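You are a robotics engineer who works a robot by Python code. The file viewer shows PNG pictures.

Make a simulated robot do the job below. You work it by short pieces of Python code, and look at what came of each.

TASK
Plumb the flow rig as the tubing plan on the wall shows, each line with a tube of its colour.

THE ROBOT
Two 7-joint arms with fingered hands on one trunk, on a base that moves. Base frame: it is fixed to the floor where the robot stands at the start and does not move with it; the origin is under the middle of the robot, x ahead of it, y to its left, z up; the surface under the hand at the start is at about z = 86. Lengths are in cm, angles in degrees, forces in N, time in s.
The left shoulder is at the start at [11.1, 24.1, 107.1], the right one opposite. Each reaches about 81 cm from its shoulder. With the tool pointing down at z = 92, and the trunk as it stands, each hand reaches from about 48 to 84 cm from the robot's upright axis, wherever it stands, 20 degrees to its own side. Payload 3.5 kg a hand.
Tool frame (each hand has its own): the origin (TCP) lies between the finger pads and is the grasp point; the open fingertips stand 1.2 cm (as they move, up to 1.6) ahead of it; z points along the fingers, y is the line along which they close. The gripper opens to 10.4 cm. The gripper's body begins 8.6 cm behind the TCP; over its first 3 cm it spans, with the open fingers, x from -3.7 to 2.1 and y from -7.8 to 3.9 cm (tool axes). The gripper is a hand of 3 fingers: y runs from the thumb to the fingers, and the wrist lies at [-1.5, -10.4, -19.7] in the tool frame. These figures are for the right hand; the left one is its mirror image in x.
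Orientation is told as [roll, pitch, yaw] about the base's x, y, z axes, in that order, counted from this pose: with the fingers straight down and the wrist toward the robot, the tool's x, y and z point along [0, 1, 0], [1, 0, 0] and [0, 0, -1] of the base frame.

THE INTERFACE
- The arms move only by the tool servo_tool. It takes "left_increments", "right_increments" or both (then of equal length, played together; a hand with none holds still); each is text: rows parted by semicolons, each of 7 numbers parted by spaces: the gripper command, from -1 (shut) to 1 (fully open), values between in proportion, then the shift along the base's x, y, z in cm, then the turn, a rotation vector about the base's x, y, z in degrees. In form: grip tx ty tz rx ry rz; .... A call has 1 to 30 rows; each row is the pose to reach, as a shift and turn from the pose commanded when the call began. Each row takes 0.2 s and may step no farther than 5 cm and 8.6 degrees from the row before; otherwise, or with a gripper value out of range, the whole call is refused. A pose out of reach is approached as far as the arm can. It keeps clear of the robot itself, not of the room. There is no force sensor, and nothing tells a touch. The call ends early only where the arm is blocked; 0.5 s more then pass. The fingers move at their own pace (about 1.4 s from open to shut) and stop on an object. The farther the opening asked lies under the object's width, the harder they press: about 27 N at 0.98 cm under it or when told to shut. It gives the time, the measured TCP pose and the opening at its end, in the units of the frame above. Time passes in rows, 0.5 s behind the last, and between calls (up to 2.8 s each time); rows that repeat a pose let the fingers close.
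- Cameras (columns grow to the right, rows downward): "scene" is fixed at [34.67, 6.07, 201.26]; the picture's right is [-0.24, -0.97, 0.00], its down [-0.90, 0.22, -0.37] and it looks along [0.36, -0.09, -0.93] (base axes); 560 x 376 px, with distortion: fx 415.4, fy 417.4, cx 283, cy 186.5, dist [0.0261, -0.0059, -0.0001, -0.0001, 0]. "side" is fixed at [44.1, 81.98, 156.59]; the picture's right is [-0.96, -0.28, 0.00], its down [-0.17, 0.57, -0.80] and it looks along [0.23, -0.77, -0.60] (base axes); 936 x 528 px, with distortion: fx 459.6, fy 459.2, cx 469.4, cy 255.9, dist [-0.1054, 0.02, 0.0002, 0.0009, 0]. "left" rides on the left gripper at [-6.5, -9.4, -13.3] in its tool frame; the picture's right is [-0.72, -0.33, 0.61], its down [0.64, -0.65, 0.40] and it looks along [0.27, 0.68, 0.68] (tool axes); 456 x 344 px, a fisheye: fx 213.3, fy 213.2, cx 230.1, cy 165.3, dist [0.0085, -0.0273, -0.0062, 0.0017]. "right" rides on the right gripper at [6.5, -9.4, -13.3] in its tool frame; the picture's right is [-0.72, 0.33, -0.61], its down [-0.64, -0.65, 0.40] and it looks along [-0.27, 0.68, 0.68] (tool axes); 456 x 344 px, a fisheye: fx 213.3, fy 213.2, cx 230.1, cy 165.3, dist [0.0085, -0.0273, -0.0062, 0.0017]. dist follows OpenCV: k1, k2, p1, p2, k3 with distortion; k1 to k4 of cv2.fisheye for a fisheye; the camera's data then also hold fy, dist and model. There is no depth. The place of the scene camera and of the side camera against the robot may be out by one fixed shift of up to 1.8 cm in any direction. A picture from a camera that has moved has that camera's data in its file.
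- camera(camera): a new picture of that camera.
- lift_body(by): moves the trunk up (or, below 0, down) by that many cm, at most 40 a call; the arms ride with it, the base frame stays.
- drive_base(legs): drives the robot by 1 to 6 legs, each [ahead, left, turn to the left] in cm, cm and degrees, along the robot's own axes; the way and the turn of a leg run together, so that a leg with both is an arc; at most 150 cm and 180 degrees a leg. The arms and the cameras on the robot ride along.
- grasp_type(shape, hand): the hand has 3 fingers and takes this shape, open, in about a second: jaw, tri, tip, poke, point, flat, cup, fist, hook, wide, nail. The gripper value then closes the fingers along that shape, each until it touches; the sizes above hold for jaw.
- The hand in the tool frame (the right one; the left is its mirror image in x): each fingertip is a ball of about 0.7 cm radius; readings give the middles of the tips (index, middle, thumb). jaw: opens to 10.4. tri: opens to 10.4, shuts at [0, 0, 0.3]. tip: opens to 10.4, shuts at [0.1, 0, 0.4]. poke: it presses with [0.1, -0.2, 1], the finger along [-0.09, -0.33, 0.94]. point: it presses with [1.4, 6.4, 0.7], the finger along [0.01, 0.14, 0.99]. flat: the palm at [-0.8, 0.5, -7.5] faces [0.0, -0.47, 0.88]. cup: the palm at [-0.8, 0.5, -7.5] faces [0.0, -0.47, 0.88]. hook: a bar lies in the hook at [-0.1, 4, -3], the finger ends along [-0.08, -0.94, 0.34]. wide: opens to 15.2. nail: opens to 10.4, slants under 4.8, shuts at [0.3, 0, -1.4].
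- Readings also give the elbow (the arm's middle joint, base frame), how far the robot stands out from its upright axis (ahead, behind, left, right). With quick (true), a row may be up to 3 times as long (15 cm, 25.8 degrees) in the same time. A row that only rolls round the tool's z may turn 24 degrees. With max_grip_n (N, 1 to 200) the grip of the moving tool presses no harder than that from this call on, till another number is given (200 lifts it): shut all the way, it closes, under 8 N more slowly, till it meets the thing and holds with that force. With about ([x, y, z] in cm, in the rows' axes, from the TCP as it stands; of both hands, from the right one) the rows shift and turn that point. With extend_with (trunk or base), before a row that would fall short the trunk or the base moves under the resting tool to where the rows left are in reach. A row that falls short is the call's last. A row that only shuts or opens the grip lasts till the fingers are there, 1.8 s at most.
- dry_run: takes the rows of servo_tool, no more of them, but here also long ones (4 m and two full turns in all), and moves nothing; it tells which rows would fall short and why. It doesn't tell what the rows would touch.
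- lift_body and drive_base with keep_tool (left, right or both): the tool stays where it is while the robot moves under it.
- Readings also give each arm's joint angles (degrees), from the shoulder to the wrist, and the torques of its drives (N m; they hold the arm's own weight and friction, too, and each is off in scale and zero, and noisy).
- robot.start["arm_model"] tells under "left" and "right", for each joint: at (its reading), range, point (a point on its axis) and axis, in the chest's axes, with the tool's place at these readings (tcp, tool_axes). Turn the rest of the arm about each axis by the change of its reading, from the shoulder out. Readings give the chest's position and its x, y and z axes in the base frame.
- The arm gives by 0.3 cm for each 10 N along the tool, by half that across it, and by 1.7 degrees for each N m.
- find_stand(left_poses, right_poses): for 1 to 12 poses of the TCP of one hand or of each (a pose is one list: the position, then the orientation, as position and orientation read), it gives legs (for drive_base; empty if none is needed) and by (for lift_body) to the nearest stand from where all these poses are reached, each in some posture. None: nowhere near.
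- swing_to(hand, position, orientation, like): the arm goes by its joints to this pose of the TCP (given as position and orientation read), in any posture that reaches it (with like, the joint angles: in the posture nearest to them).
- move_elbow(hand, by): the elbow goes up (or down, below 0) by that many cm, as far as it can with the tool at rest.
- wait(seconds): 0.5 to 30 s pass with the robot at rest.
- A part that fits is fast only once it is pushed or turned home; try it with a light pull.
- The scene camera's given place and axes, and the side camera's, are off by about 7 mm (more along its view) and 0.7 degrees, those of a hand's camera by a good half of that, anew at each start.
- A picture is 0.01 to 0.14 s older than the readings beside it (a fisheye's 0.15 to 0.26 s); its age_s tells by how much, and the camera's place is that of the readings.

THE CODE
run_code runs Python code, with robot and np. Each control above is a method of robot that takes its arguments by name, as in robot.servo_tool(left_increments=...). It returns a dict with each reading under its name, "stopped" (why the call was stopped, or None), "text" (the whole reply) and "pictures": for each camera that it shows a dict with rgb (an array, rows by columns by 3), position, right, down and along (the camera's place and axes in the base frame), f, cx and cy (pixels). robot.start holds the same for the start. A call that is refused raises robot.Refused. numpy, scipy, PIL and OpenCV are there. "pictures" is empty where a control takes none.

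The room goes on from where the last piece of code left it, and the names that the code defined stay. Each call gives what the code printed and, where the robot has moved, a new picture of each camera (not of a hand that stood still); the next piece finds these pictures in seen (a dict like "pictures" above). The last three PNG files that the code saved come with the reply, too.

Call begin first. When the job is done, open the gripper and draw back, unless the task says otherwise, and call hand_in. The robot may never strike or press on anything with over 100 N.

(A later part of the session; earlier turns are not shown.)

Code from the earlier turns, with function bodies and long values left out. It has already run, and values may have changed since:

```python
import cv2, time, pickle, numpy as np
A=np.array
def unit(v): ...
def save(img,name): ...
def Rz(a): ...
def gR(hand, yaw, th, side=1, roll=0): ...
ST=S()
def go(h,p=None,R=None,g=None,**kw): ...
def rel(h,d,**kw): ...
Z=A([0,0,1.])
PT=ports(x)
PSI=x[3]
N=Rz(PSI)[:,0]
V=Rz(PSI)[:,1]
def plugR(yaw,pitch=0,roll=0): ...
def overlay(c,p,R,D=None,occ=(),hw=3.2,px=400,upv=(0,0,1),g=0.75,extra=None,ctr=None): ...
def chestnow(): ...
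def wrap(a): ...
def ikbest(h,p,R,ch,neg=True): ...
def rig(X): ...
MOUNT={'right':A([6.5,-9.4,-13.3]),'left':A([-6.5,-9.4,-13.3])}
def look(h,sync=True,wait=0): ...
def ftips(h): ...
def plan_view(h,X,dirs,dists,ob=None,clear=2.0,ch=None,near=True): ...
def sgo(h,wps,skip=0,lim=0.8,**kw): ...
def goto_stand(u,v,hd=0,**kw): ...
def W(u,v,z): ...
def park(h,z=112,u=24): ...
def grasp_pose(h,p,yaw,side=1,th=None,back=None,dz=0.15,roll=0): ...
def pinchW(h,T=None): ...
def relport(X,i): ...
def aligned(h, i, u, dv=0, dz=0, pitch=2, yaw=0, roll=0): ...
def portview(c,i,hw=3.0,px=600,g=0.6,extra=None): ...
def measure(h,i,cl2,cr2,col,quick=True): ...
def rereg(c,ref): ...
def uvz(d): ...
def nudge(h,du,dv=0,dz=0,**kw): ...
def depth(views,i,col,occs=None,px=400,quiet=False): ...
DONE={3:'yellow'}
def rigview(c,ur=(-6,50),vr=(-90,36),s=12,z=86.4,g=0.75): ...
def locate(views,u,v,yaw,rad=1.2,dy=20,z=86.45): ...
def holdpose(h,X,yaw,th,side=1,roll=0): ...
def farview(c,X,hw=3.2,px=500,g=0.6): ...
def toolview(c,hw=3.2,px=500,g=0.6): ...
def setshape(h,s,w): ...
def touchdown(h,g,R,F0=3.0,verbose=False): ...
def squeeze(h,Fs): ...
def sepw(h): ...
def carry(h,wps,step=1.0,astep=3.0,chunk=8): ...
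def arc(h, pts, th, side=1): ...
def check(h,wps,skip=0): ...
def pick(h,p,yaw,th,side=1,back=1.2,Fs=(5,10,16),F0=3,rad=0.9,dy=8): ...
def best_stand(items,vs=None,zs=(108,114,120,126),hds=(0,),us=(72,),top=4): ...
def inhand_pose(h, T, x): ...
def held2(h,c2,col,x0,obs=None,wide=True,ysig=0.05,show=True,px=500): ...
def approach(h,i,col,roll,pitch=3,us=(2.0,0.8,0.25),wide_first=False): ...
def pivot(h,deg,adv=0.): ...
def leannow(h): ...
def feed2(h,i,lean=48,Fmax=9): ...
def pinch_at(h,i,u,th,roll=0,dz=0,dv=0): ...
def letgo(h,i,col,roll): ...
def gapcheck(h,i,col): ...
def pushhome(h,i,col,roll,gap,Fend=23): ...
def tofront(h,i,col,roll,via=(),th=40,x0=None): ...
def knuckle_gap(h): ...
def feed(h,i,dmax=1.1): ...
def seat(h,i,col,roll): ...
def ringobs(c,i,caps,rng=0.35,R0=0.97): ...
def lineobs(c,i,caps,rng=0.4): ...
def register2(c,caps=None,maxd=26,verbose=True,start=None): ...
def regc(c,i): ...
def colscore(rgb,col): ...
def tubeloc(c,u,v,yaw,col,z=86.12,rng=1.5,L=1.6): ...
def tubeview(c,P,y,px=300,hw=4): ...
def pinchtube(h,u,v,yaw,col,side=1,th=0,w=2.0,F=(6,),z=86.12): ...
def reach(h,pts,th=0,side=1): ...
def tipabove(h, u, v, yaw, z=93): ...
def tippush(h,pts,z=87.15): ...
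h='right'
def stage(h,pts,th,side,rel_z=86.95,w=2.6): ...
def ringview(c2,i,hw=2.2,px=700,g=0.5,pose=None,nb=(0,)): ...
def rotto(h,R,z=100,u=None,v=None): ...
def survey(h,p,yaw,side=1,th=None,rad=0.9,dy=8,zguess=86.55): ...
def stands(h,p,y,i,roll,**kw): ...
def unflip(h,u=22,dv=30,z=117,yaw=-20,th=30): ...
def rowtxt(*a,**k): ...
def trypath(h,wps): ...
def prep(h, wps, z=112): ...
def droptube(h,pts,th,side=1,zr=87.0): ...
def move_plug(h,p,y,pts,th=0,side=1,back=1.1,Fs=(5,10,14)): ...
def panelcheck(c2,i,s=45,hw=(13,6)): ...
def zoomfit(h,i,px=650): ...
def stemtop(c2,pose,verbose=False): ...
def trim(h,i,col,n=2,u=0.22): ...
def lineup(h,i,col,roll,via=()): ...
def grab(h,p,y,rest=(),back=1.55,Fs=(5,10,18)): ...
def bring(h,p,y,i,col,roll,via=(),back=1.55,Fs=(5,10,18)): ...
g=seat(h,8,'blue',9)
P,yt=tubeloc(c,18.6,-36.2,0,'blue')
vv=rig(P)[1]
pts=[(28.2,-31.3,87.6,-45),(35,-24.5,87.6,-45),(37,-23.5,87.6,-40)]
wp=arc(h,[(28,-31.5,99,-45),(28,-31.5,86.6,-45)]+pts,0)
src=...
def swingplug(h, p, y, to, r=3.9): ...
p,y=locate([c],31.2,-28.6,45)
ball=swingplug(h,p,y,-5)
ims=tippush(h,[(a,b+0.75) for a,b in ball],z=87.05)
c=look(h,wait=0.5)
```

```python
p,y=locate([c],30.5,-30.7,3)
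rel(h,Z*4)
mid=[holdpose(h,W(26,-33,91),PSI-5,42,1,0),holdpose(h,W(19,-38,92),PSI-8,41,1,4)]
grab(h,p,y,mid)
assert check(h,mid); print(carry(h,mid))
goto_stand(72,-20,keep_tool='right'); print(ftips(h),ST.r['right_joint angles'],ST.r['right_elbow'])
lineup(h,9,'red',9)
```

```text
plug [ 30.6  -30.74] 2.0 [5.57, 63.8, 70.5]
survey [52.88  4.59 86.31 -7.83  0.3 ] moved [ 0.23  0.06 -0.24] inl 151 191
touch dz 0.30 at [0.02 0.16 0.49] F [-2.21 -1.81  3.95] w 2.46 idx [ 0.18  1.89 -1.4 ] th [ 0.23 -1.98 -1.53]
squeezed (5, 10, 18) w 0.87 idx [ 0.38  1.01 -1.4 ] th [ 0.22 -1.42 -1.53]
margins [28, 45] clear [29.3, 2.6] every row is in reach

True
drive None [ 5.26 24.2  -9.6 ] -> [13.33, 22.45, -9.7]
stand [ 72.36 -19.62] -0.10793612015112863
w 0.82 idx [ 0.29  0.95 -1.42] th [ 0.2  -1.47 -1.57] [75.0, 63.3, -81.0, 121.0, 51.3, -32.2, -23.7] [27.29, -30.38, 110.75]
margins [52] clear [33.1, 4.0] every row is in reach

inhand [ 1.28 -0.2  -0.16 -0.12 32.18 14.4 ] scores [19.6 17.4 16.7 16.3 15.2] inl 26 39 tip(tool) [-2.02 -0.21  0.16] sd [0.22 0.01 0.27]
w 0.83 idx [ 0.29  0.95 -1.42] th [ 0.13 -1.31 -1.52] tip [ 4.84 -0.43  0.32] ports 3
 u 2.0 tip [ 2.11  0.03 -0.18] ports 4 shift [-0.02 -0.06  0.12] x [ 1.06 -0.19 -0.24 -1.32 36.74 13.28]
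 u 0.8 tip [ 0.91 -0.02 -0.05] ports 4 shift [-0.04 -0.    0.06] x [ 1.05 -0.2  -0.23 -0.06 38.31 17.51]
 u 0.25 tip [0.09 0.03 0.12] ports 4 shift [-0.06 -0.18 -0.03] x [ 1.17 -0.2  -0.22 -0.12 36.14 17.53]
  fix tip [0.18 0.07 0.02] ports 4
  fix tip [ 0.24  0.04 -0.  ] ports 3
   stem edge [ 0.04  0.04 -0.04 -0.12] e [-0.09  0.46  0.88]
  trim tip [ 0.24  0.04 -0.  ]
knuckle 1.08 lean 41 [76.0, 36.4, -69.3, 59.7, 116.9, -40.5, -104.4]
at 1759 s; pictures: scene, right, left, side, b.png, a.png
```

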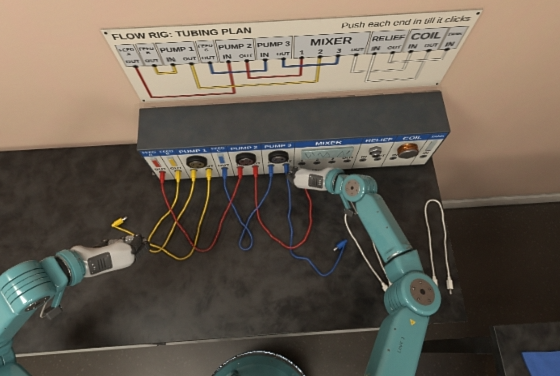

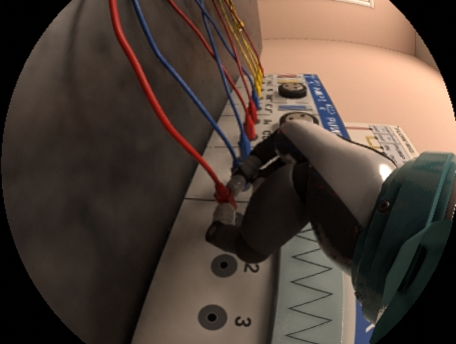

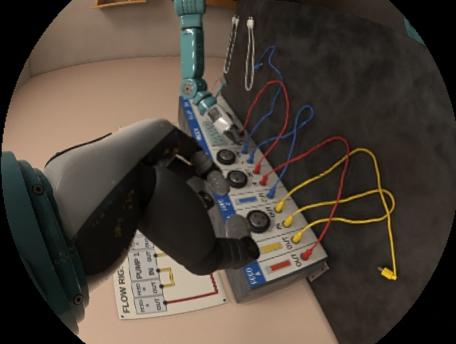

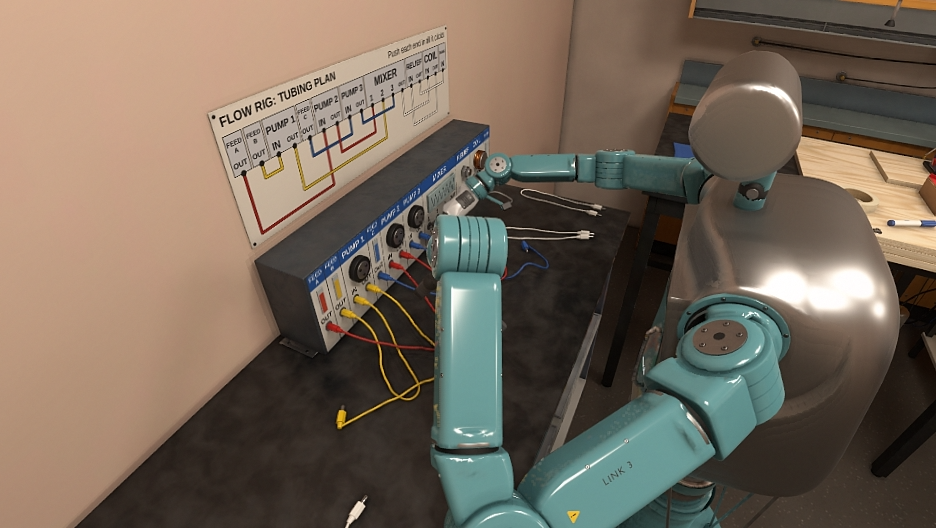

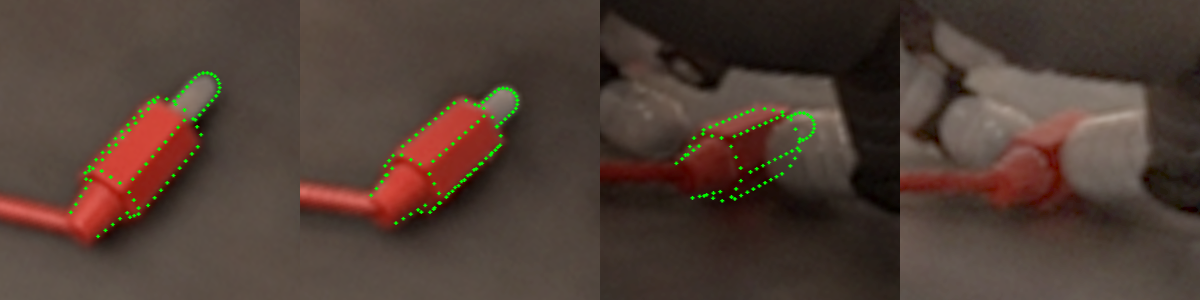

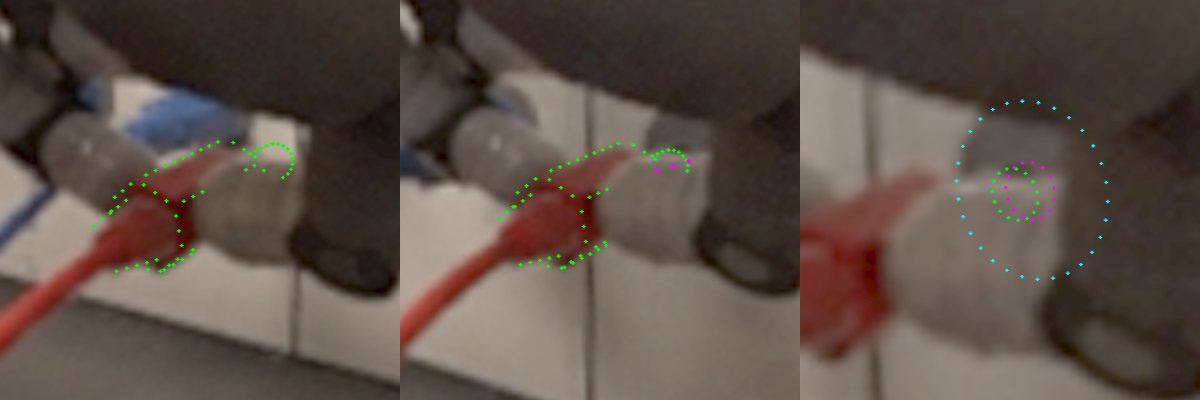

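```python
save(zoomfit(h,9),'a.png'); print(ST.xh)
```

```text
[ 1.1  -0.2  -0.2   2.36 36.78 15.69]
at 1759 s; pictures: a.png
```

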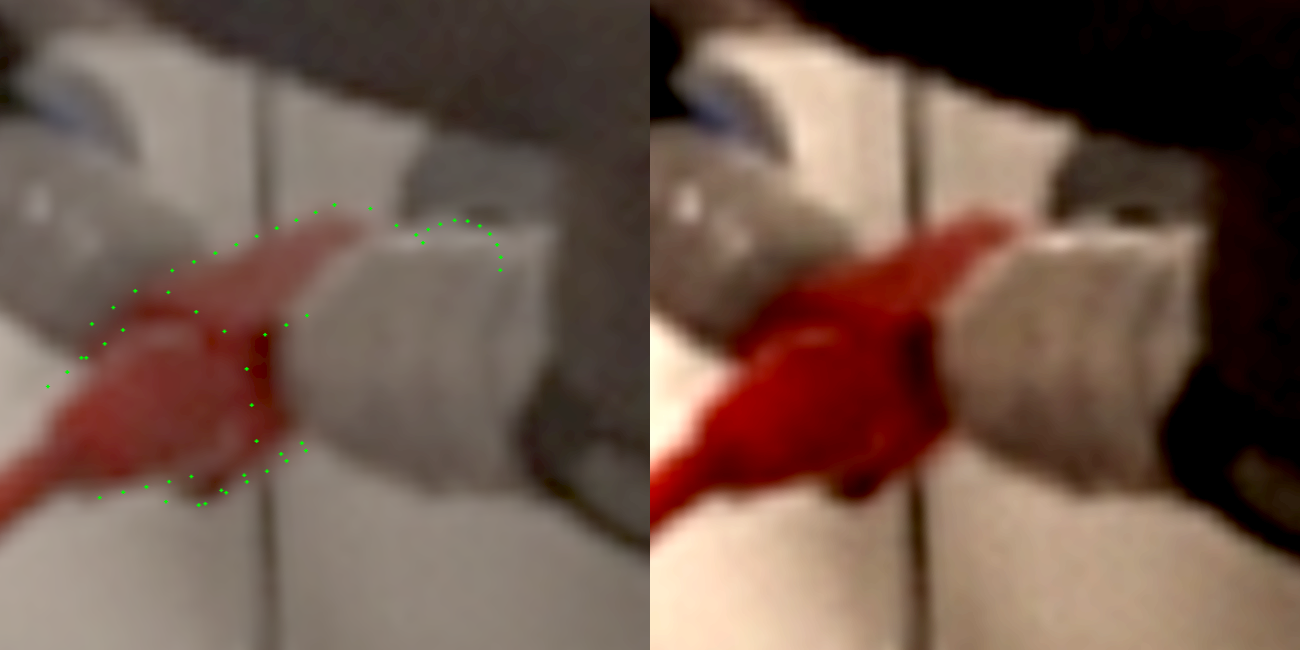

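```python
ST.e=A([0.24,-0.02,-0.15])
g=seat(h,9,'red',9); print(g,DONE)
```

```text
feed [(-0.03, -0.8), (0.16, 1.8), (0.12, 5.6)] F [-5.58  0.7  -1.02] m [ 0.27 -0.01 -0.06] lean 41 w 0.76 idx [ 0.37  0.95 -1.52] th [ 0.25 -1.32 -1.53] False
Traceback (most recent call last):
  File "code175", line 2, in <module>
    g=seat(h,9,'red',9); print(g,DONE)
Halt
at 1764 s; pictures: scene, side, a.png
```

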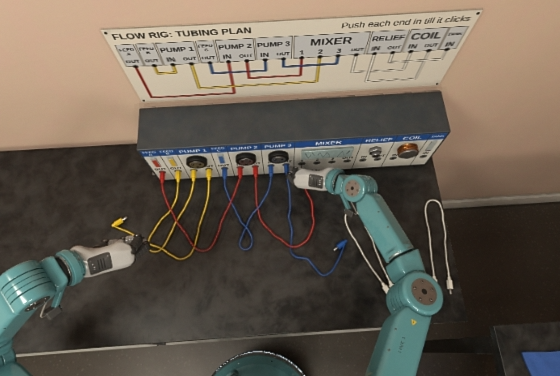

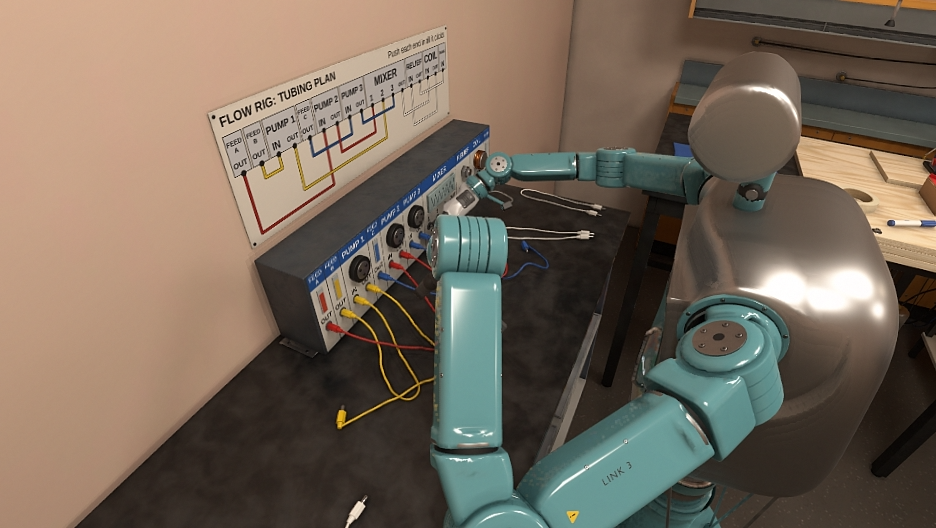

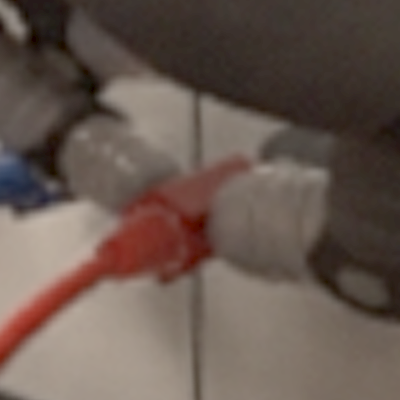

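```python
c=look(h,wait=0.5); ST.c2=regc(c,9); xm,tp,ims=held2(h,ST.c2,'red',ST.xh,wide=True,px=400); print(relport(tp,9),ftips(h))
save(zoomfit(h,9),'a.png')
X=PT[9]-1.5*N
o=plan_view('left',X,[unit(-V*0.6-0.05*N-Z),unit(-V*1.0+0.0*N-Z),unit(-V*0.8+0.25*N-Z),unit(-V+0.1*N-0.6*Z)],(12,15,18))
for t in o[:5]: print(round(t[0],1),rig(t[1]),rig(t[1]+t[2]@MOUNT['left']),t[3])
```

```text
inhand [ 1.03 -0.21 -0.17  1.9  37.96 24.86] scores [18.6 18.4 18.3 18.2 18. ] inl 30 38 tip(tool) [-1.64 -0.12  0.24] sd [0.12 0.05 0.04]
[ 0.52 -0.    0.16] w 0.68 idx [ 0.42  1.03 -1.43] th [ 0.13 -1.29 -1.54]
at 1765 s; pictures: scene, side, a.png
```

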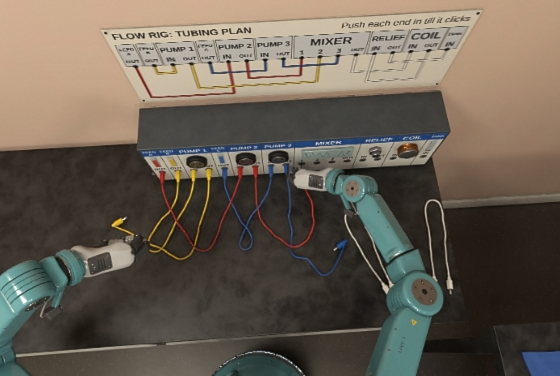

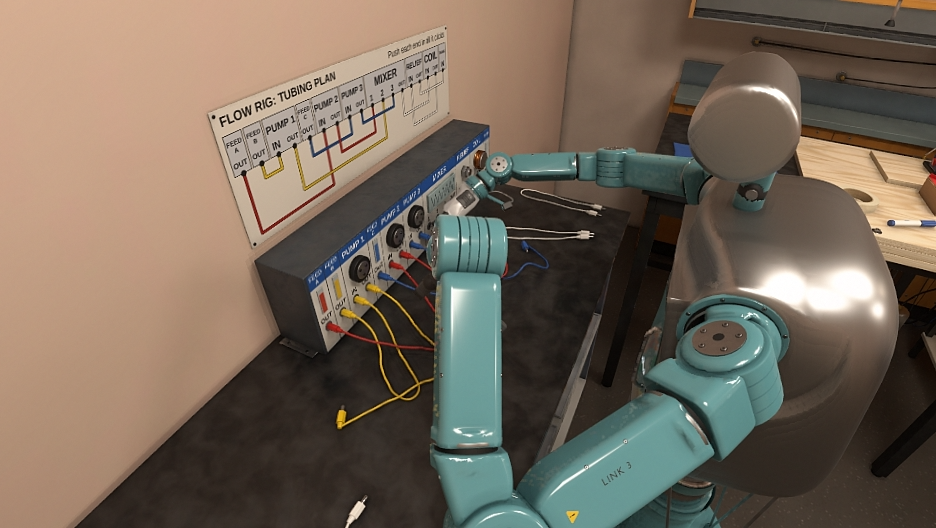

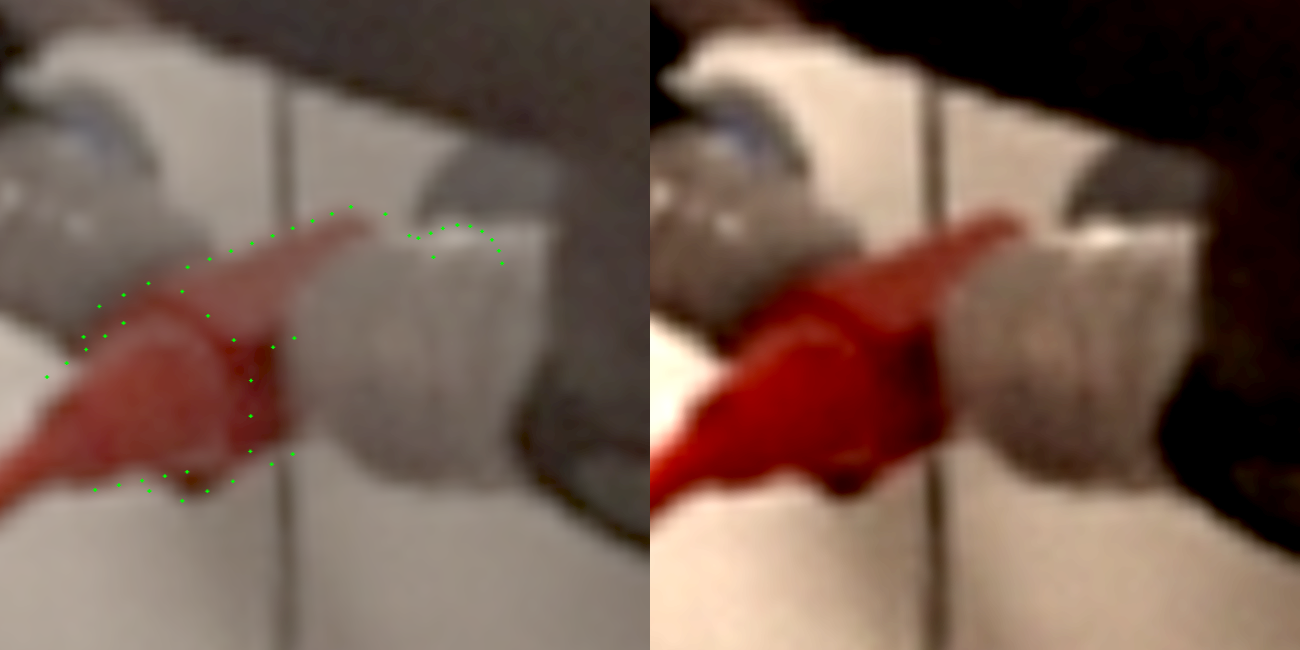

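```python
for k in range(2):
    e=relport(tp,9); nudge(h,e[0]-0.3,-e[1],-e[2]+0.02); c=look(h,sync=False,wait=0.5); ST.c2=regc(c,9); xm,tp,ims=held2(h,ST.c2,'red',ST.xh,wide=False,px=400); e=relport(tp,9); print(e)
    if np.hypot(e[1],e[2]-0.02)<0.06: break
ST.e=e-[0,0,0.02]
save(ringview(ST.c2,9,px=400,pose=inhand_pose(h,(ST.c2['T'][0]+ST.c2['shift'],ST.c2['T'][1]),ST.xh)),'b.png')
g=seat(h,9,'red',9); print(g,DONE)
```

```text
inhand [ 0.99 -0.21 -0.18  2.42 38.5  19.98] scores [20.2 19.8 19.2 18.9 18.8] inl 21 35 tip(tool) [-1.58 -0.1   0.24] sd [0.05 0.05 0.09]
[ 0.35  0.04 -0.08]
inhand [ 1.03 -0.21 -0.16  2.4  37.28 22.83] scores [18.5 18.5 17.8 17.1 16.8] inl 28 35 tip(tool) [-1.67 -0.1   0.21] sd [0.08 0.07 0.06]
[0.15 0.06 0.14]
  feed [(0.02, -0.1), (0.16, 0.2), (0.32, 1.9), (0.7, 1.2), (0.58, 2.7), (0.58, 5.9), (0.97, 4.3), (1.06, 7.5), (1.16, 10.1)] F [-10.06   0.82   1.88] m [1.31 0.16 0.04] lean 46 w 0.82 idx [ 0.51  1.06 -1.38] th [ 0.47 -1.26 -1.59] True
port 10 gap 0.96 roll 42 score 24 [0.9, 0.82, 0.88]
  push w 0.50 [(0.14, -0.3), (0.46, 0.4), (0.62, -0.2), (0.84, 1.6), (0.85, 3.4), (1.15, 7.2), (1.2, 9.6), (1.45, 8.2), (1.59, 10.4), (1.62, 16.6), (1.62, 22.5), (1.58, 27.0)] F [-26.97  -1.63   2.48] w 0.90 idx [ 0.45  0.9  -1.46] th [ 0.5  -1.09 -1.64]
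port 10 gap 0.10 roll 42 score 24 [0.1, 0.1, 0.1]
0.09999999999999981 {3: 'yellow', 2: 'yellow', 1: 'yellow', 0: 'red', 4: 'blue', 5: 'red', 6: 'red', 7: 'blue', 8: 'blue', 9: 'red'}
at 1803 s; pictures: scene, right, side, b.png, a.png
```

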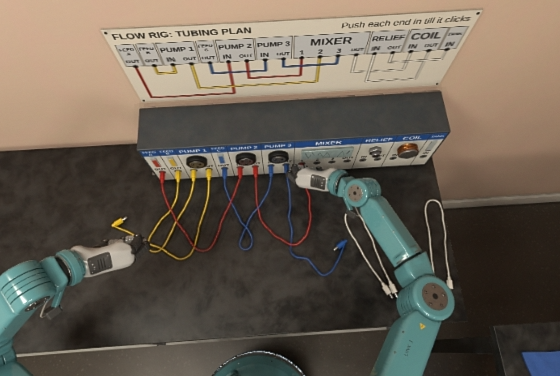

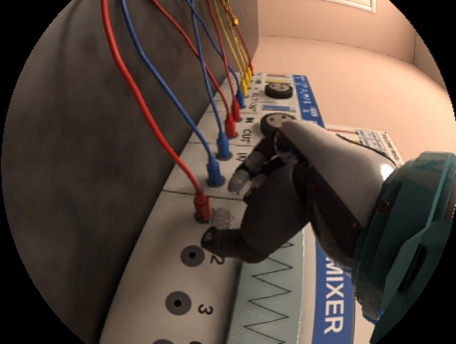

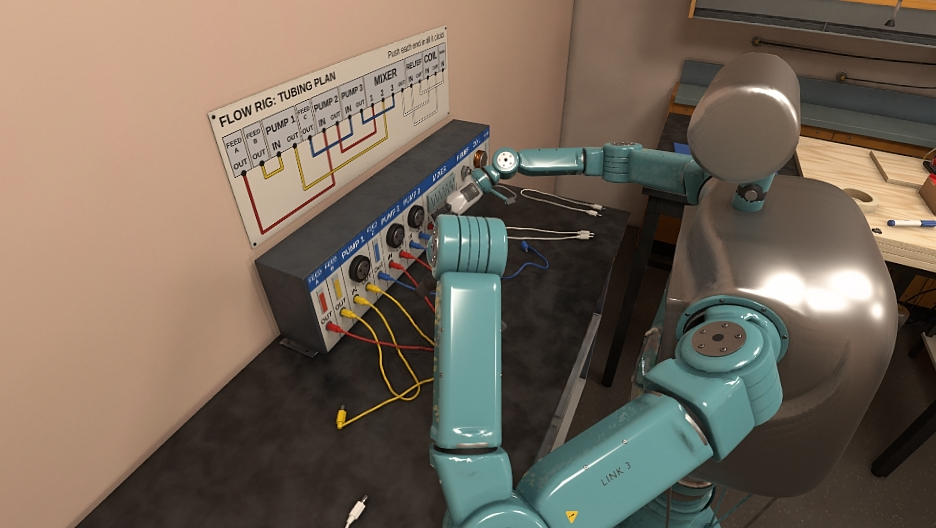

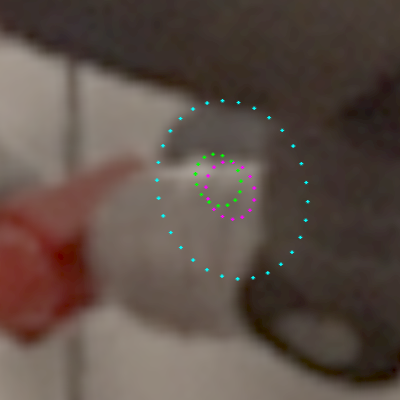

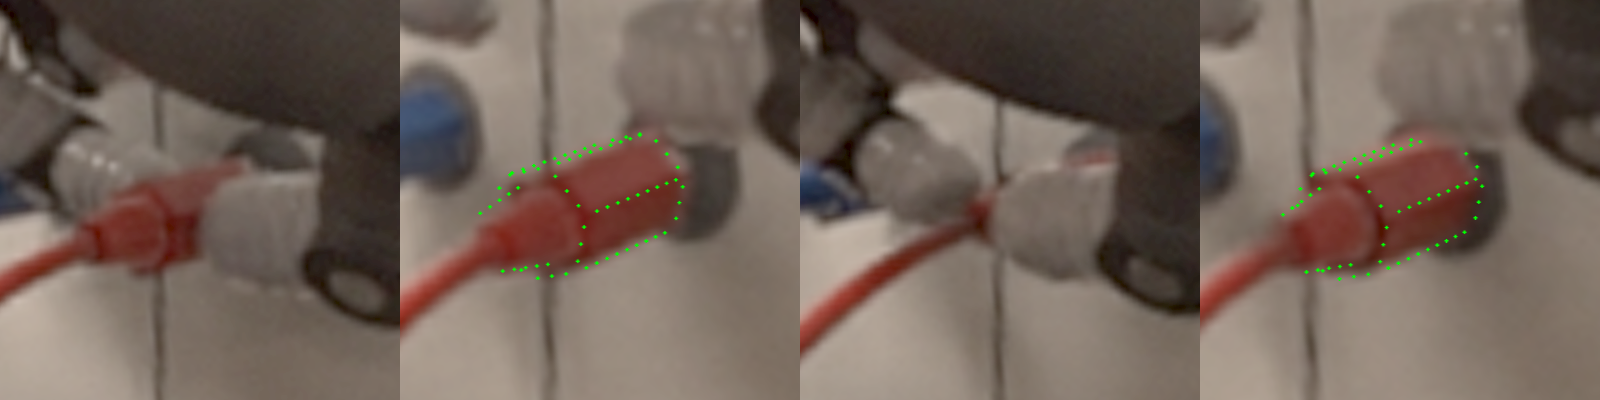

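```python
nudge(h,-6,0,5); park(h,z=108,u=20); goto_stand(72,28)
sgo(h,[(W(20,2,102),gR(h,PSI-20,10))]); c=look(h,wait=0.5); save(rigview(c,(0,36),(-26,26),18),'a.png')
p,y=locate([c],11.3,12.3,-55,rad=1.5); print(ST.r['right_joint angles'])
```

```text
drive None [13.33 22.45 -9.7 ] -> [21.89, 68.55, -9.7]
stand [71.61 27.26] -0.10793612015112863
plug [11.55 12.5 ] -60.2 [7.05, 65.6, 71.3]
[99.6, 64.0, -81.4, 102.7, 104.9, -62.6, -36.4]
at 1811 s; pictures: scene, right, left, side, a.png
```

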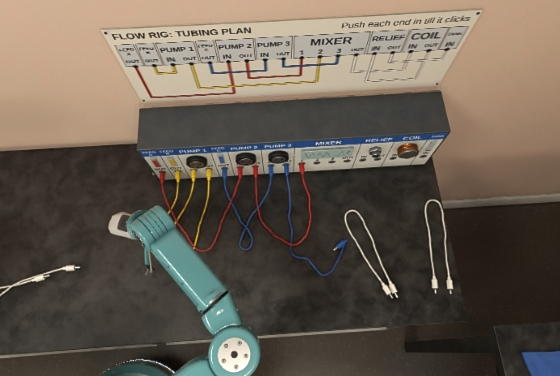

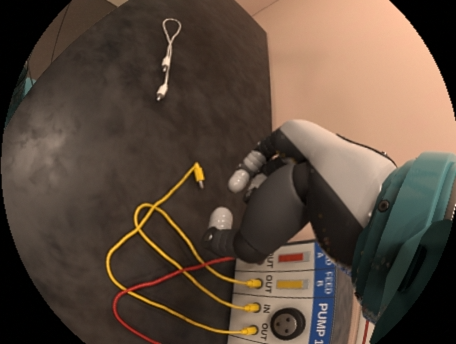

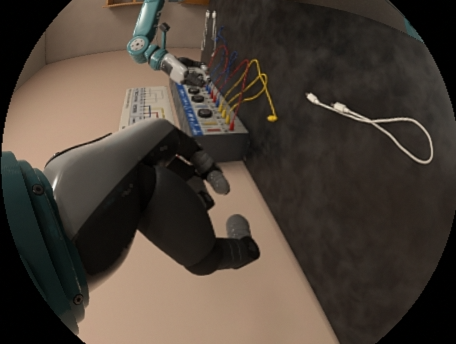

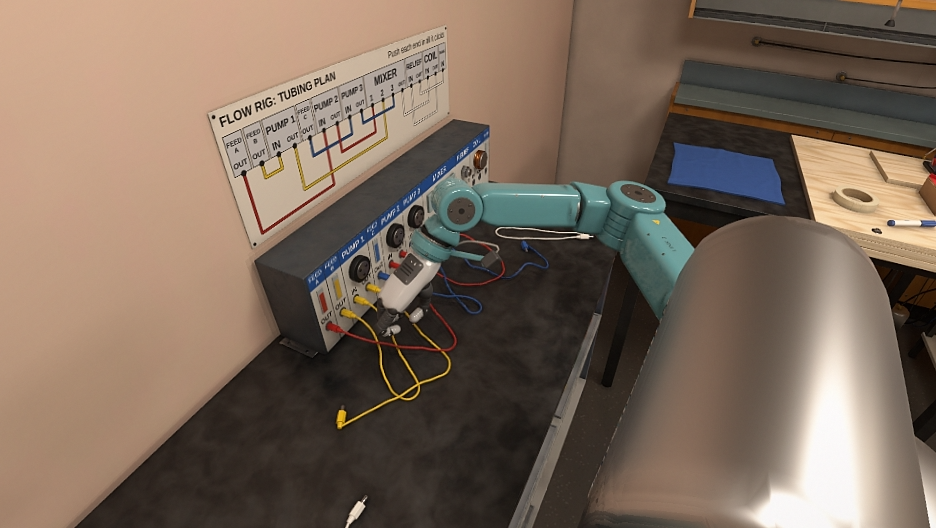

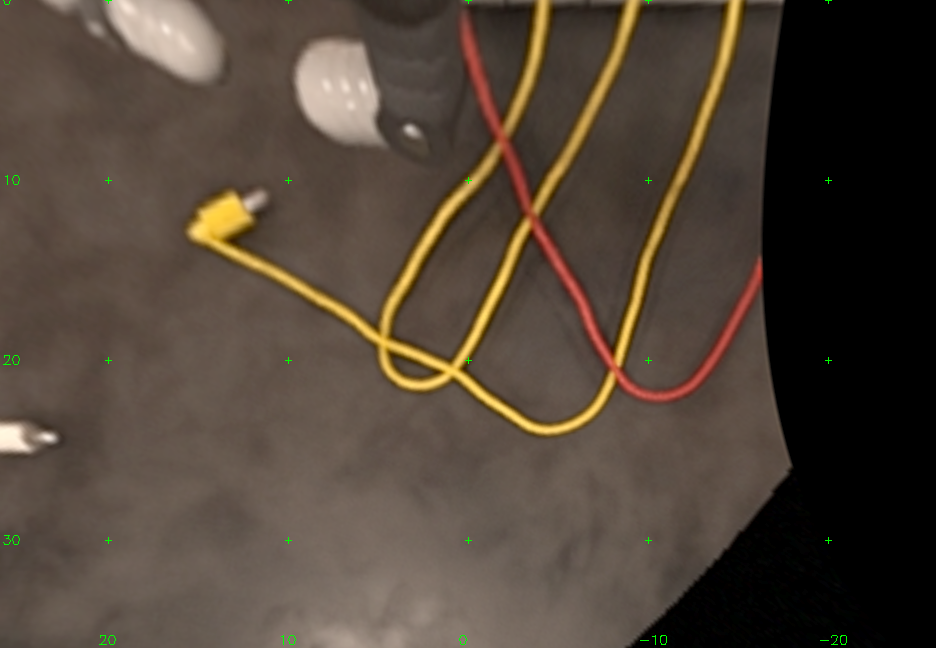

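```python
c=tipabove(h,13,10,90); p,y=locate([c],11.55,12.5,-60)
ball=swingplug(h,p,y,15); print(np.round(ball,1))
ims=tippush(h,[(a,b-0.75) for a,b in ball],z=87.05); rel(h,-1*V-4*N); c=look(h,wait=0.5); save(np.hstack(ims),'a.png'); save(rigview(c,(2,26),(0,26),14),'b.png')
```

```text
plug [11.54 12.52] -59.5 [6.85, 48.1, 67.1]
[[12.7 11.1]
 [11.8 11.3]
 [10.7 12. ]
 [ 9.9 13. ]
 [ 9.5 14.1]
 [ 9.4 15.3]]
at 1828 s; pictures: scene, right, side, a.png, b.png
```

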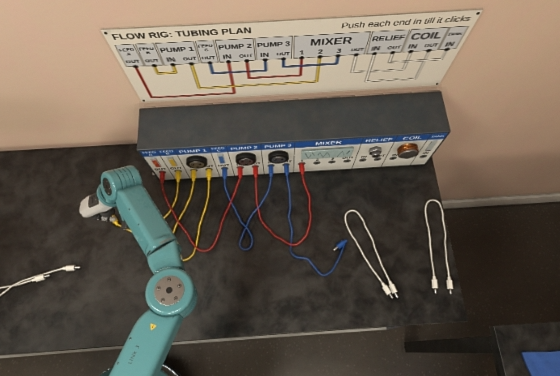

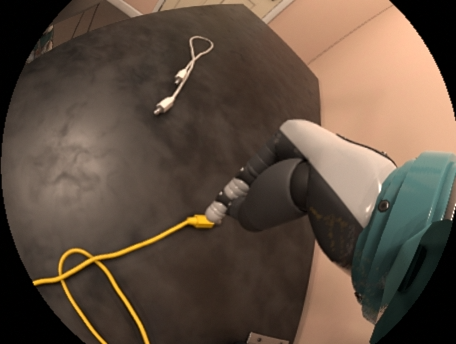

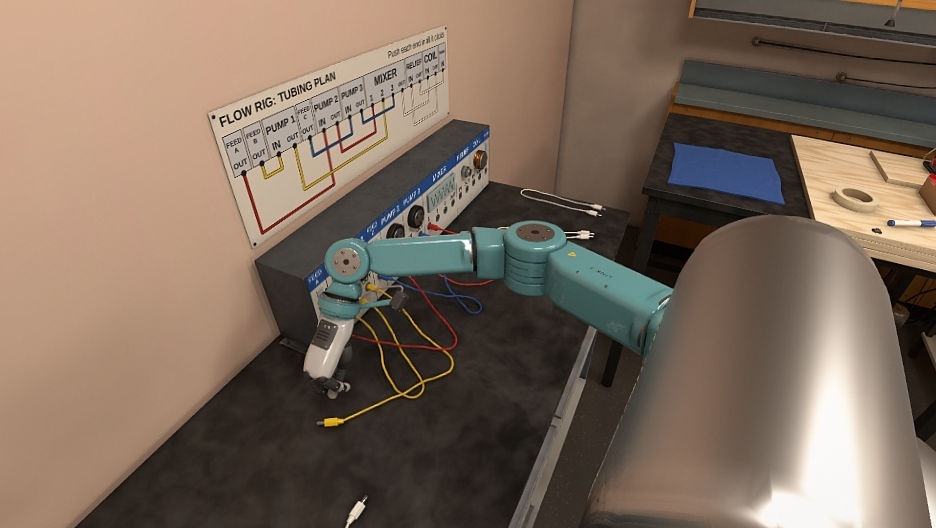

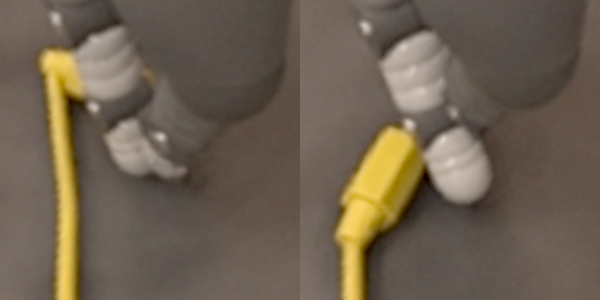

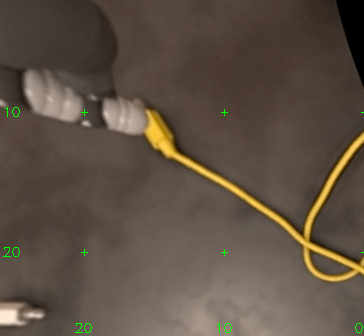

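```python
rel(h,Z*4-3*V); c=look(h,wait=0.5); p,y=locate([c],10.2,15.3,30,rad=1.5)
mid=[holdpose(h,W(14,12,94),PSI+22,42,1,0),holdpose(h,W(21,7,105),PSI+8,42,1,0),holdpose(h,W(25,0,112),PSI,42,1,0)]
g,R=grasp_pose(h,p,y,1,42,1.55); it=[(h,g,R),(h,g+8*Z,R)]+[(h,*t) for t in mid]
print([round(float(ikbest(*t,chestnow())[1])) for t in it],best_stand(it,vs=range(15,50,5),zs=(114,120,126),us=(72,77),top=6))
```

```text
plug [11.08 15.07] 43.0 [5.81, 34.7, 63.3]
[38, 43, 50, 24, 20] [(30, 72, 40, 0, 114), (29, 77, 25, 0, 114), (29, 72, 35, 0, 114), (27, 77, 30, 0, 114), (27, 72, 35, 0, 120), (25, 77, 20, 0, 114)]
at 1829 s; pictures: scene, right, side
```

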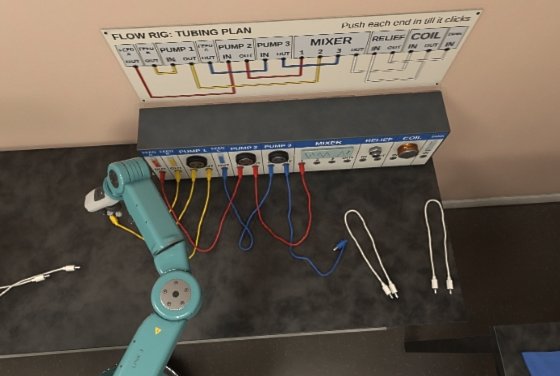

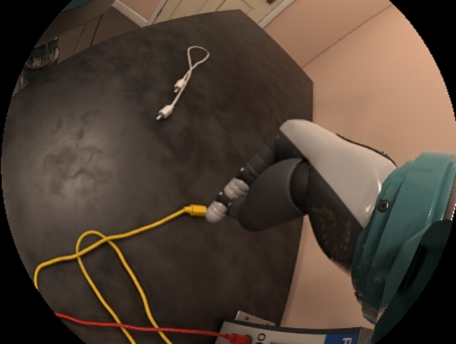

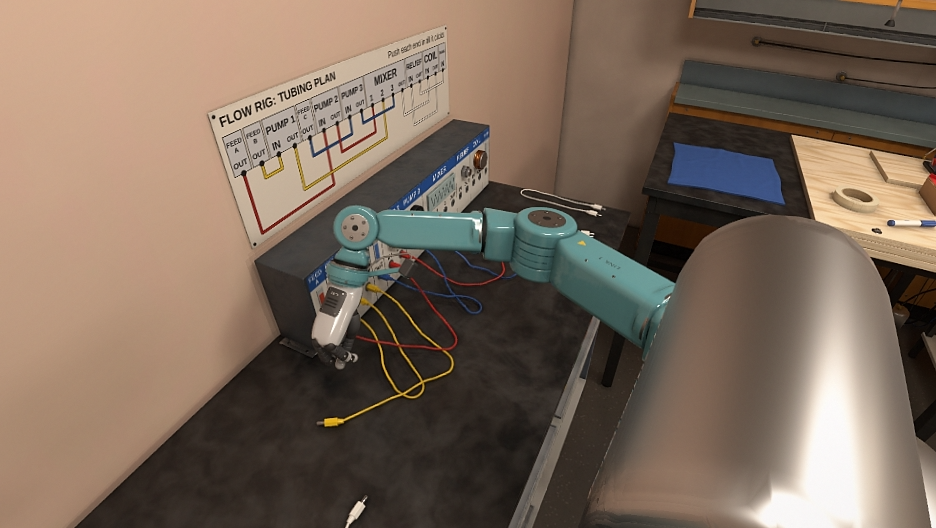

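```python
go(h,W(10,10,98),gR(h,PSI+20,20)); c=look(h,wait=0.5); p,y=locate([c],10.5,15.2,35,rad=1.5)
save(overlay(c,p,plugR(y),px=300),'c.png')
grab(h,p,y,mid)
assert check(h,mid); print(carry(h,mid)); c=look(h,wait=0.5); print(ftips(h)); save(toolview(c,3,300,0.55),'a.png')
```

```text
plug [10.27 15.68] 33.9 [7.13, 67.4, 70.5]
survey [80.33 46.58 86.62 23.86  0.8 ] moved [-0.1  -0.33  0.07] inl 114 171
touch dz -0.30 at [-0.15 -0.16  0.13] F [-0.26 -0.37  4.33] w 2.49 idx [ 0.21  2.07 -1.42] th [ 0.23 -2.   -1.48]
squeezed (5, 10, 18) w 0.83 idx [ 0.96  0.9  -1.39] th [ 0.16 -1.26 -1.54]
margins [50, 23, 20] clear [32.0, 3.0] every row is in reach

True
w 0.84 idx [ 0.38  0.95 -1.32] th [ 0.29 -1.31 -1.57]
at 1862 s; pictures: scene, right, side, c.png, b.png, a.png
```

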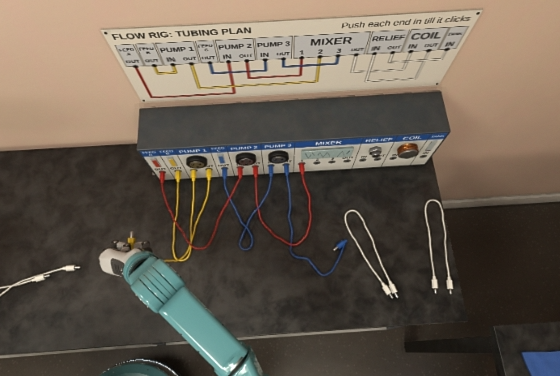

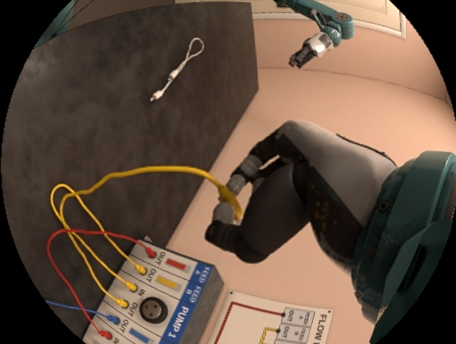

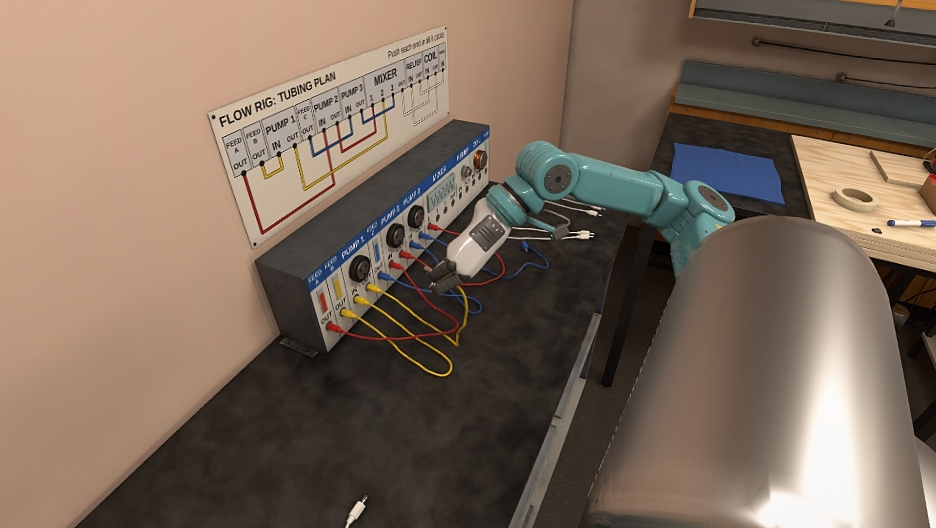

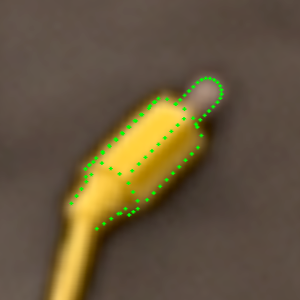

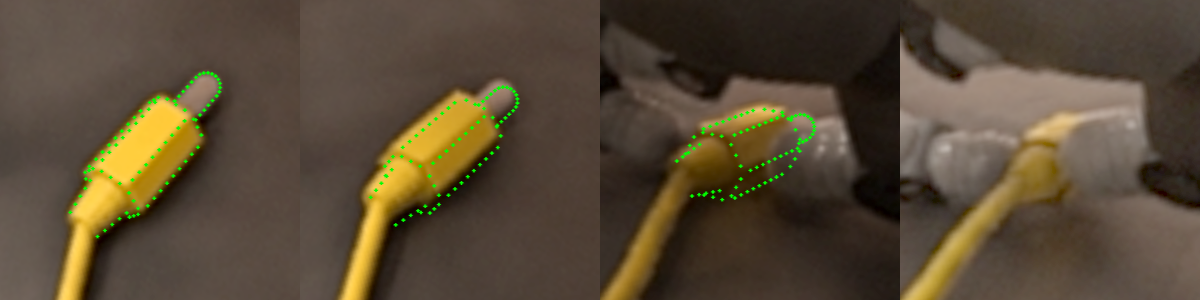

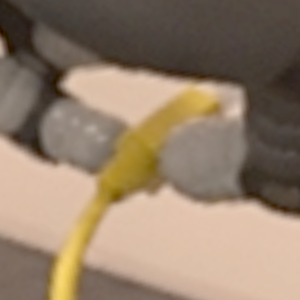

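```python
goto_stand(72,12); print(ftips(h)); goto_stand(72,-4); print(ftips(h)); c=look(h,wait=0.5)
goto_stand(72,-23,keep_tool='right'); print(ftips(h),rig(pinchW(h)),ST.r['right_joint angles'])
c=look(h,wait=0.5); save(toolview(c,3,300,0.55),'a.png')
```

```text
drive None [21.89 68.59 -9.7 ] -> [19.1, 54.49, -9.6]
stand [72.01 12.93] -0.00793612015112899
w 0.84 idx [ 0.38  0.95 -1.32] th [ 0.29 -1.31 -1.57]
drive None [19.1  54.49 -9.6 ] -> [16.17, 37.36, -9.7]
stand [72.05 -4.44] -0.10793612015112863
w 0.84 idx [ 0.38  0.95 -1.32] th [ 0.29 -1.31 -1.57]
drive None [16.16 37.31 -9.7 ] -> [12.95, 19.22, -9.6]
stand [ 72.2  -22.87] -0.00793612015112899
w 0.84 idx [ 0.38  0.95 -1.32] th [ 0.29 -1.31 -1.57] [ 26.86 -31.71 113.45] [100.0, 50.1, -65.6, 131.0, 76.4, -64.2, -18.7]
at 1871 s; pictures: scene, right, left, side, a.png
```

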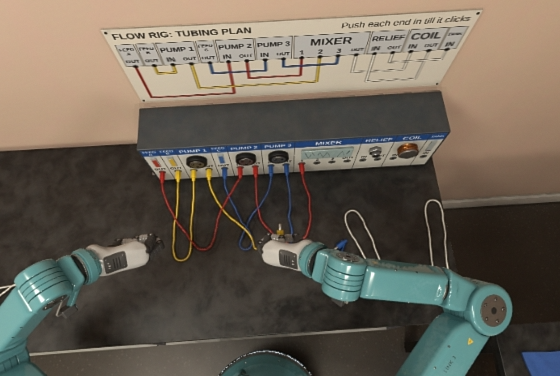

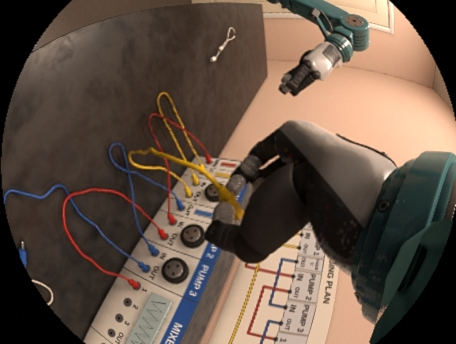

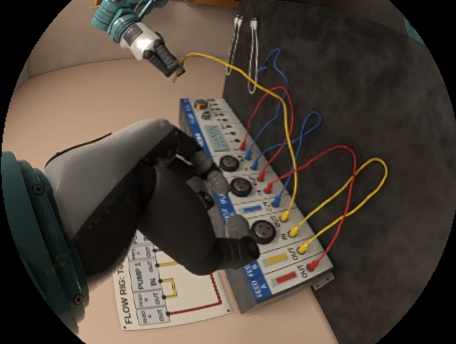

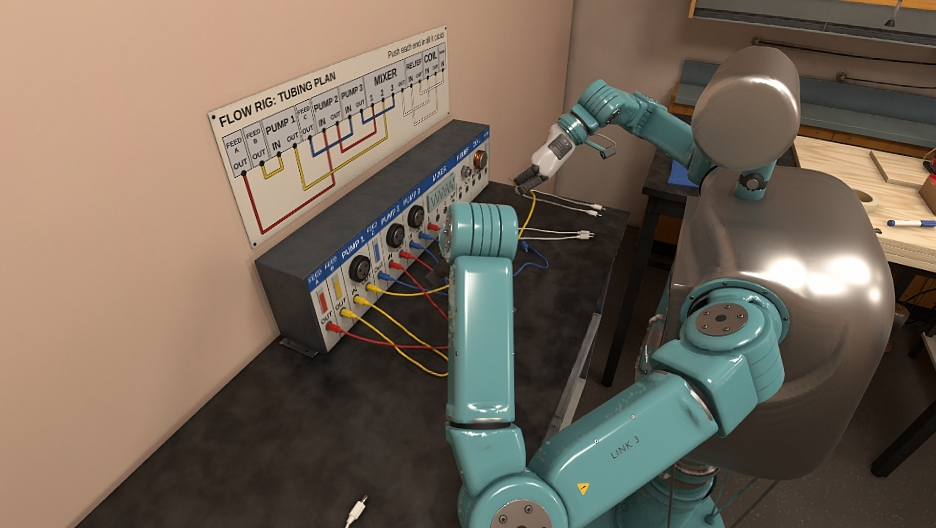

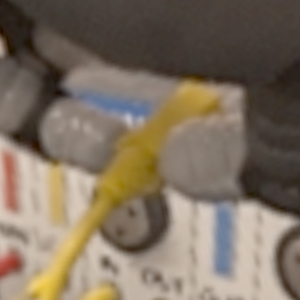

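```python
ims=tofront(h,10,'yellow',9,via=[holdpose(h,W(24,-41,103),PSI,42,1,0),holdpose(h,W(17,-45,94),PSI,41,1,4)],x0=[1.3,-0.2,-0.05,0,34,0]); save(np.hstack(ims),'a.png')
ST.c2=regc(look(h,sync=False),10); save(zoomfit(h,10,500),'b.png')
```

```text
margins [15, 37, 50] clear [21.0, 4.0] every row is in reach

inhand [ 1.56 -0.21  0.03  1.8  31.09 22.12] scores [16.4 14.9 14.8 14.2 14.1] inl 27 38 tip(tool) [-2.39 -0.11  0.11] sd [0.03 0.08 0.03]
w 0.83 idx [ 0.32  1.06 -1.45] th [ 0.32 -1.32 -1.59] tip [ 4.46 -0.18  0.64] ports 3
at 1882 s; pictures: scene, right, side, a.png, b.png
```

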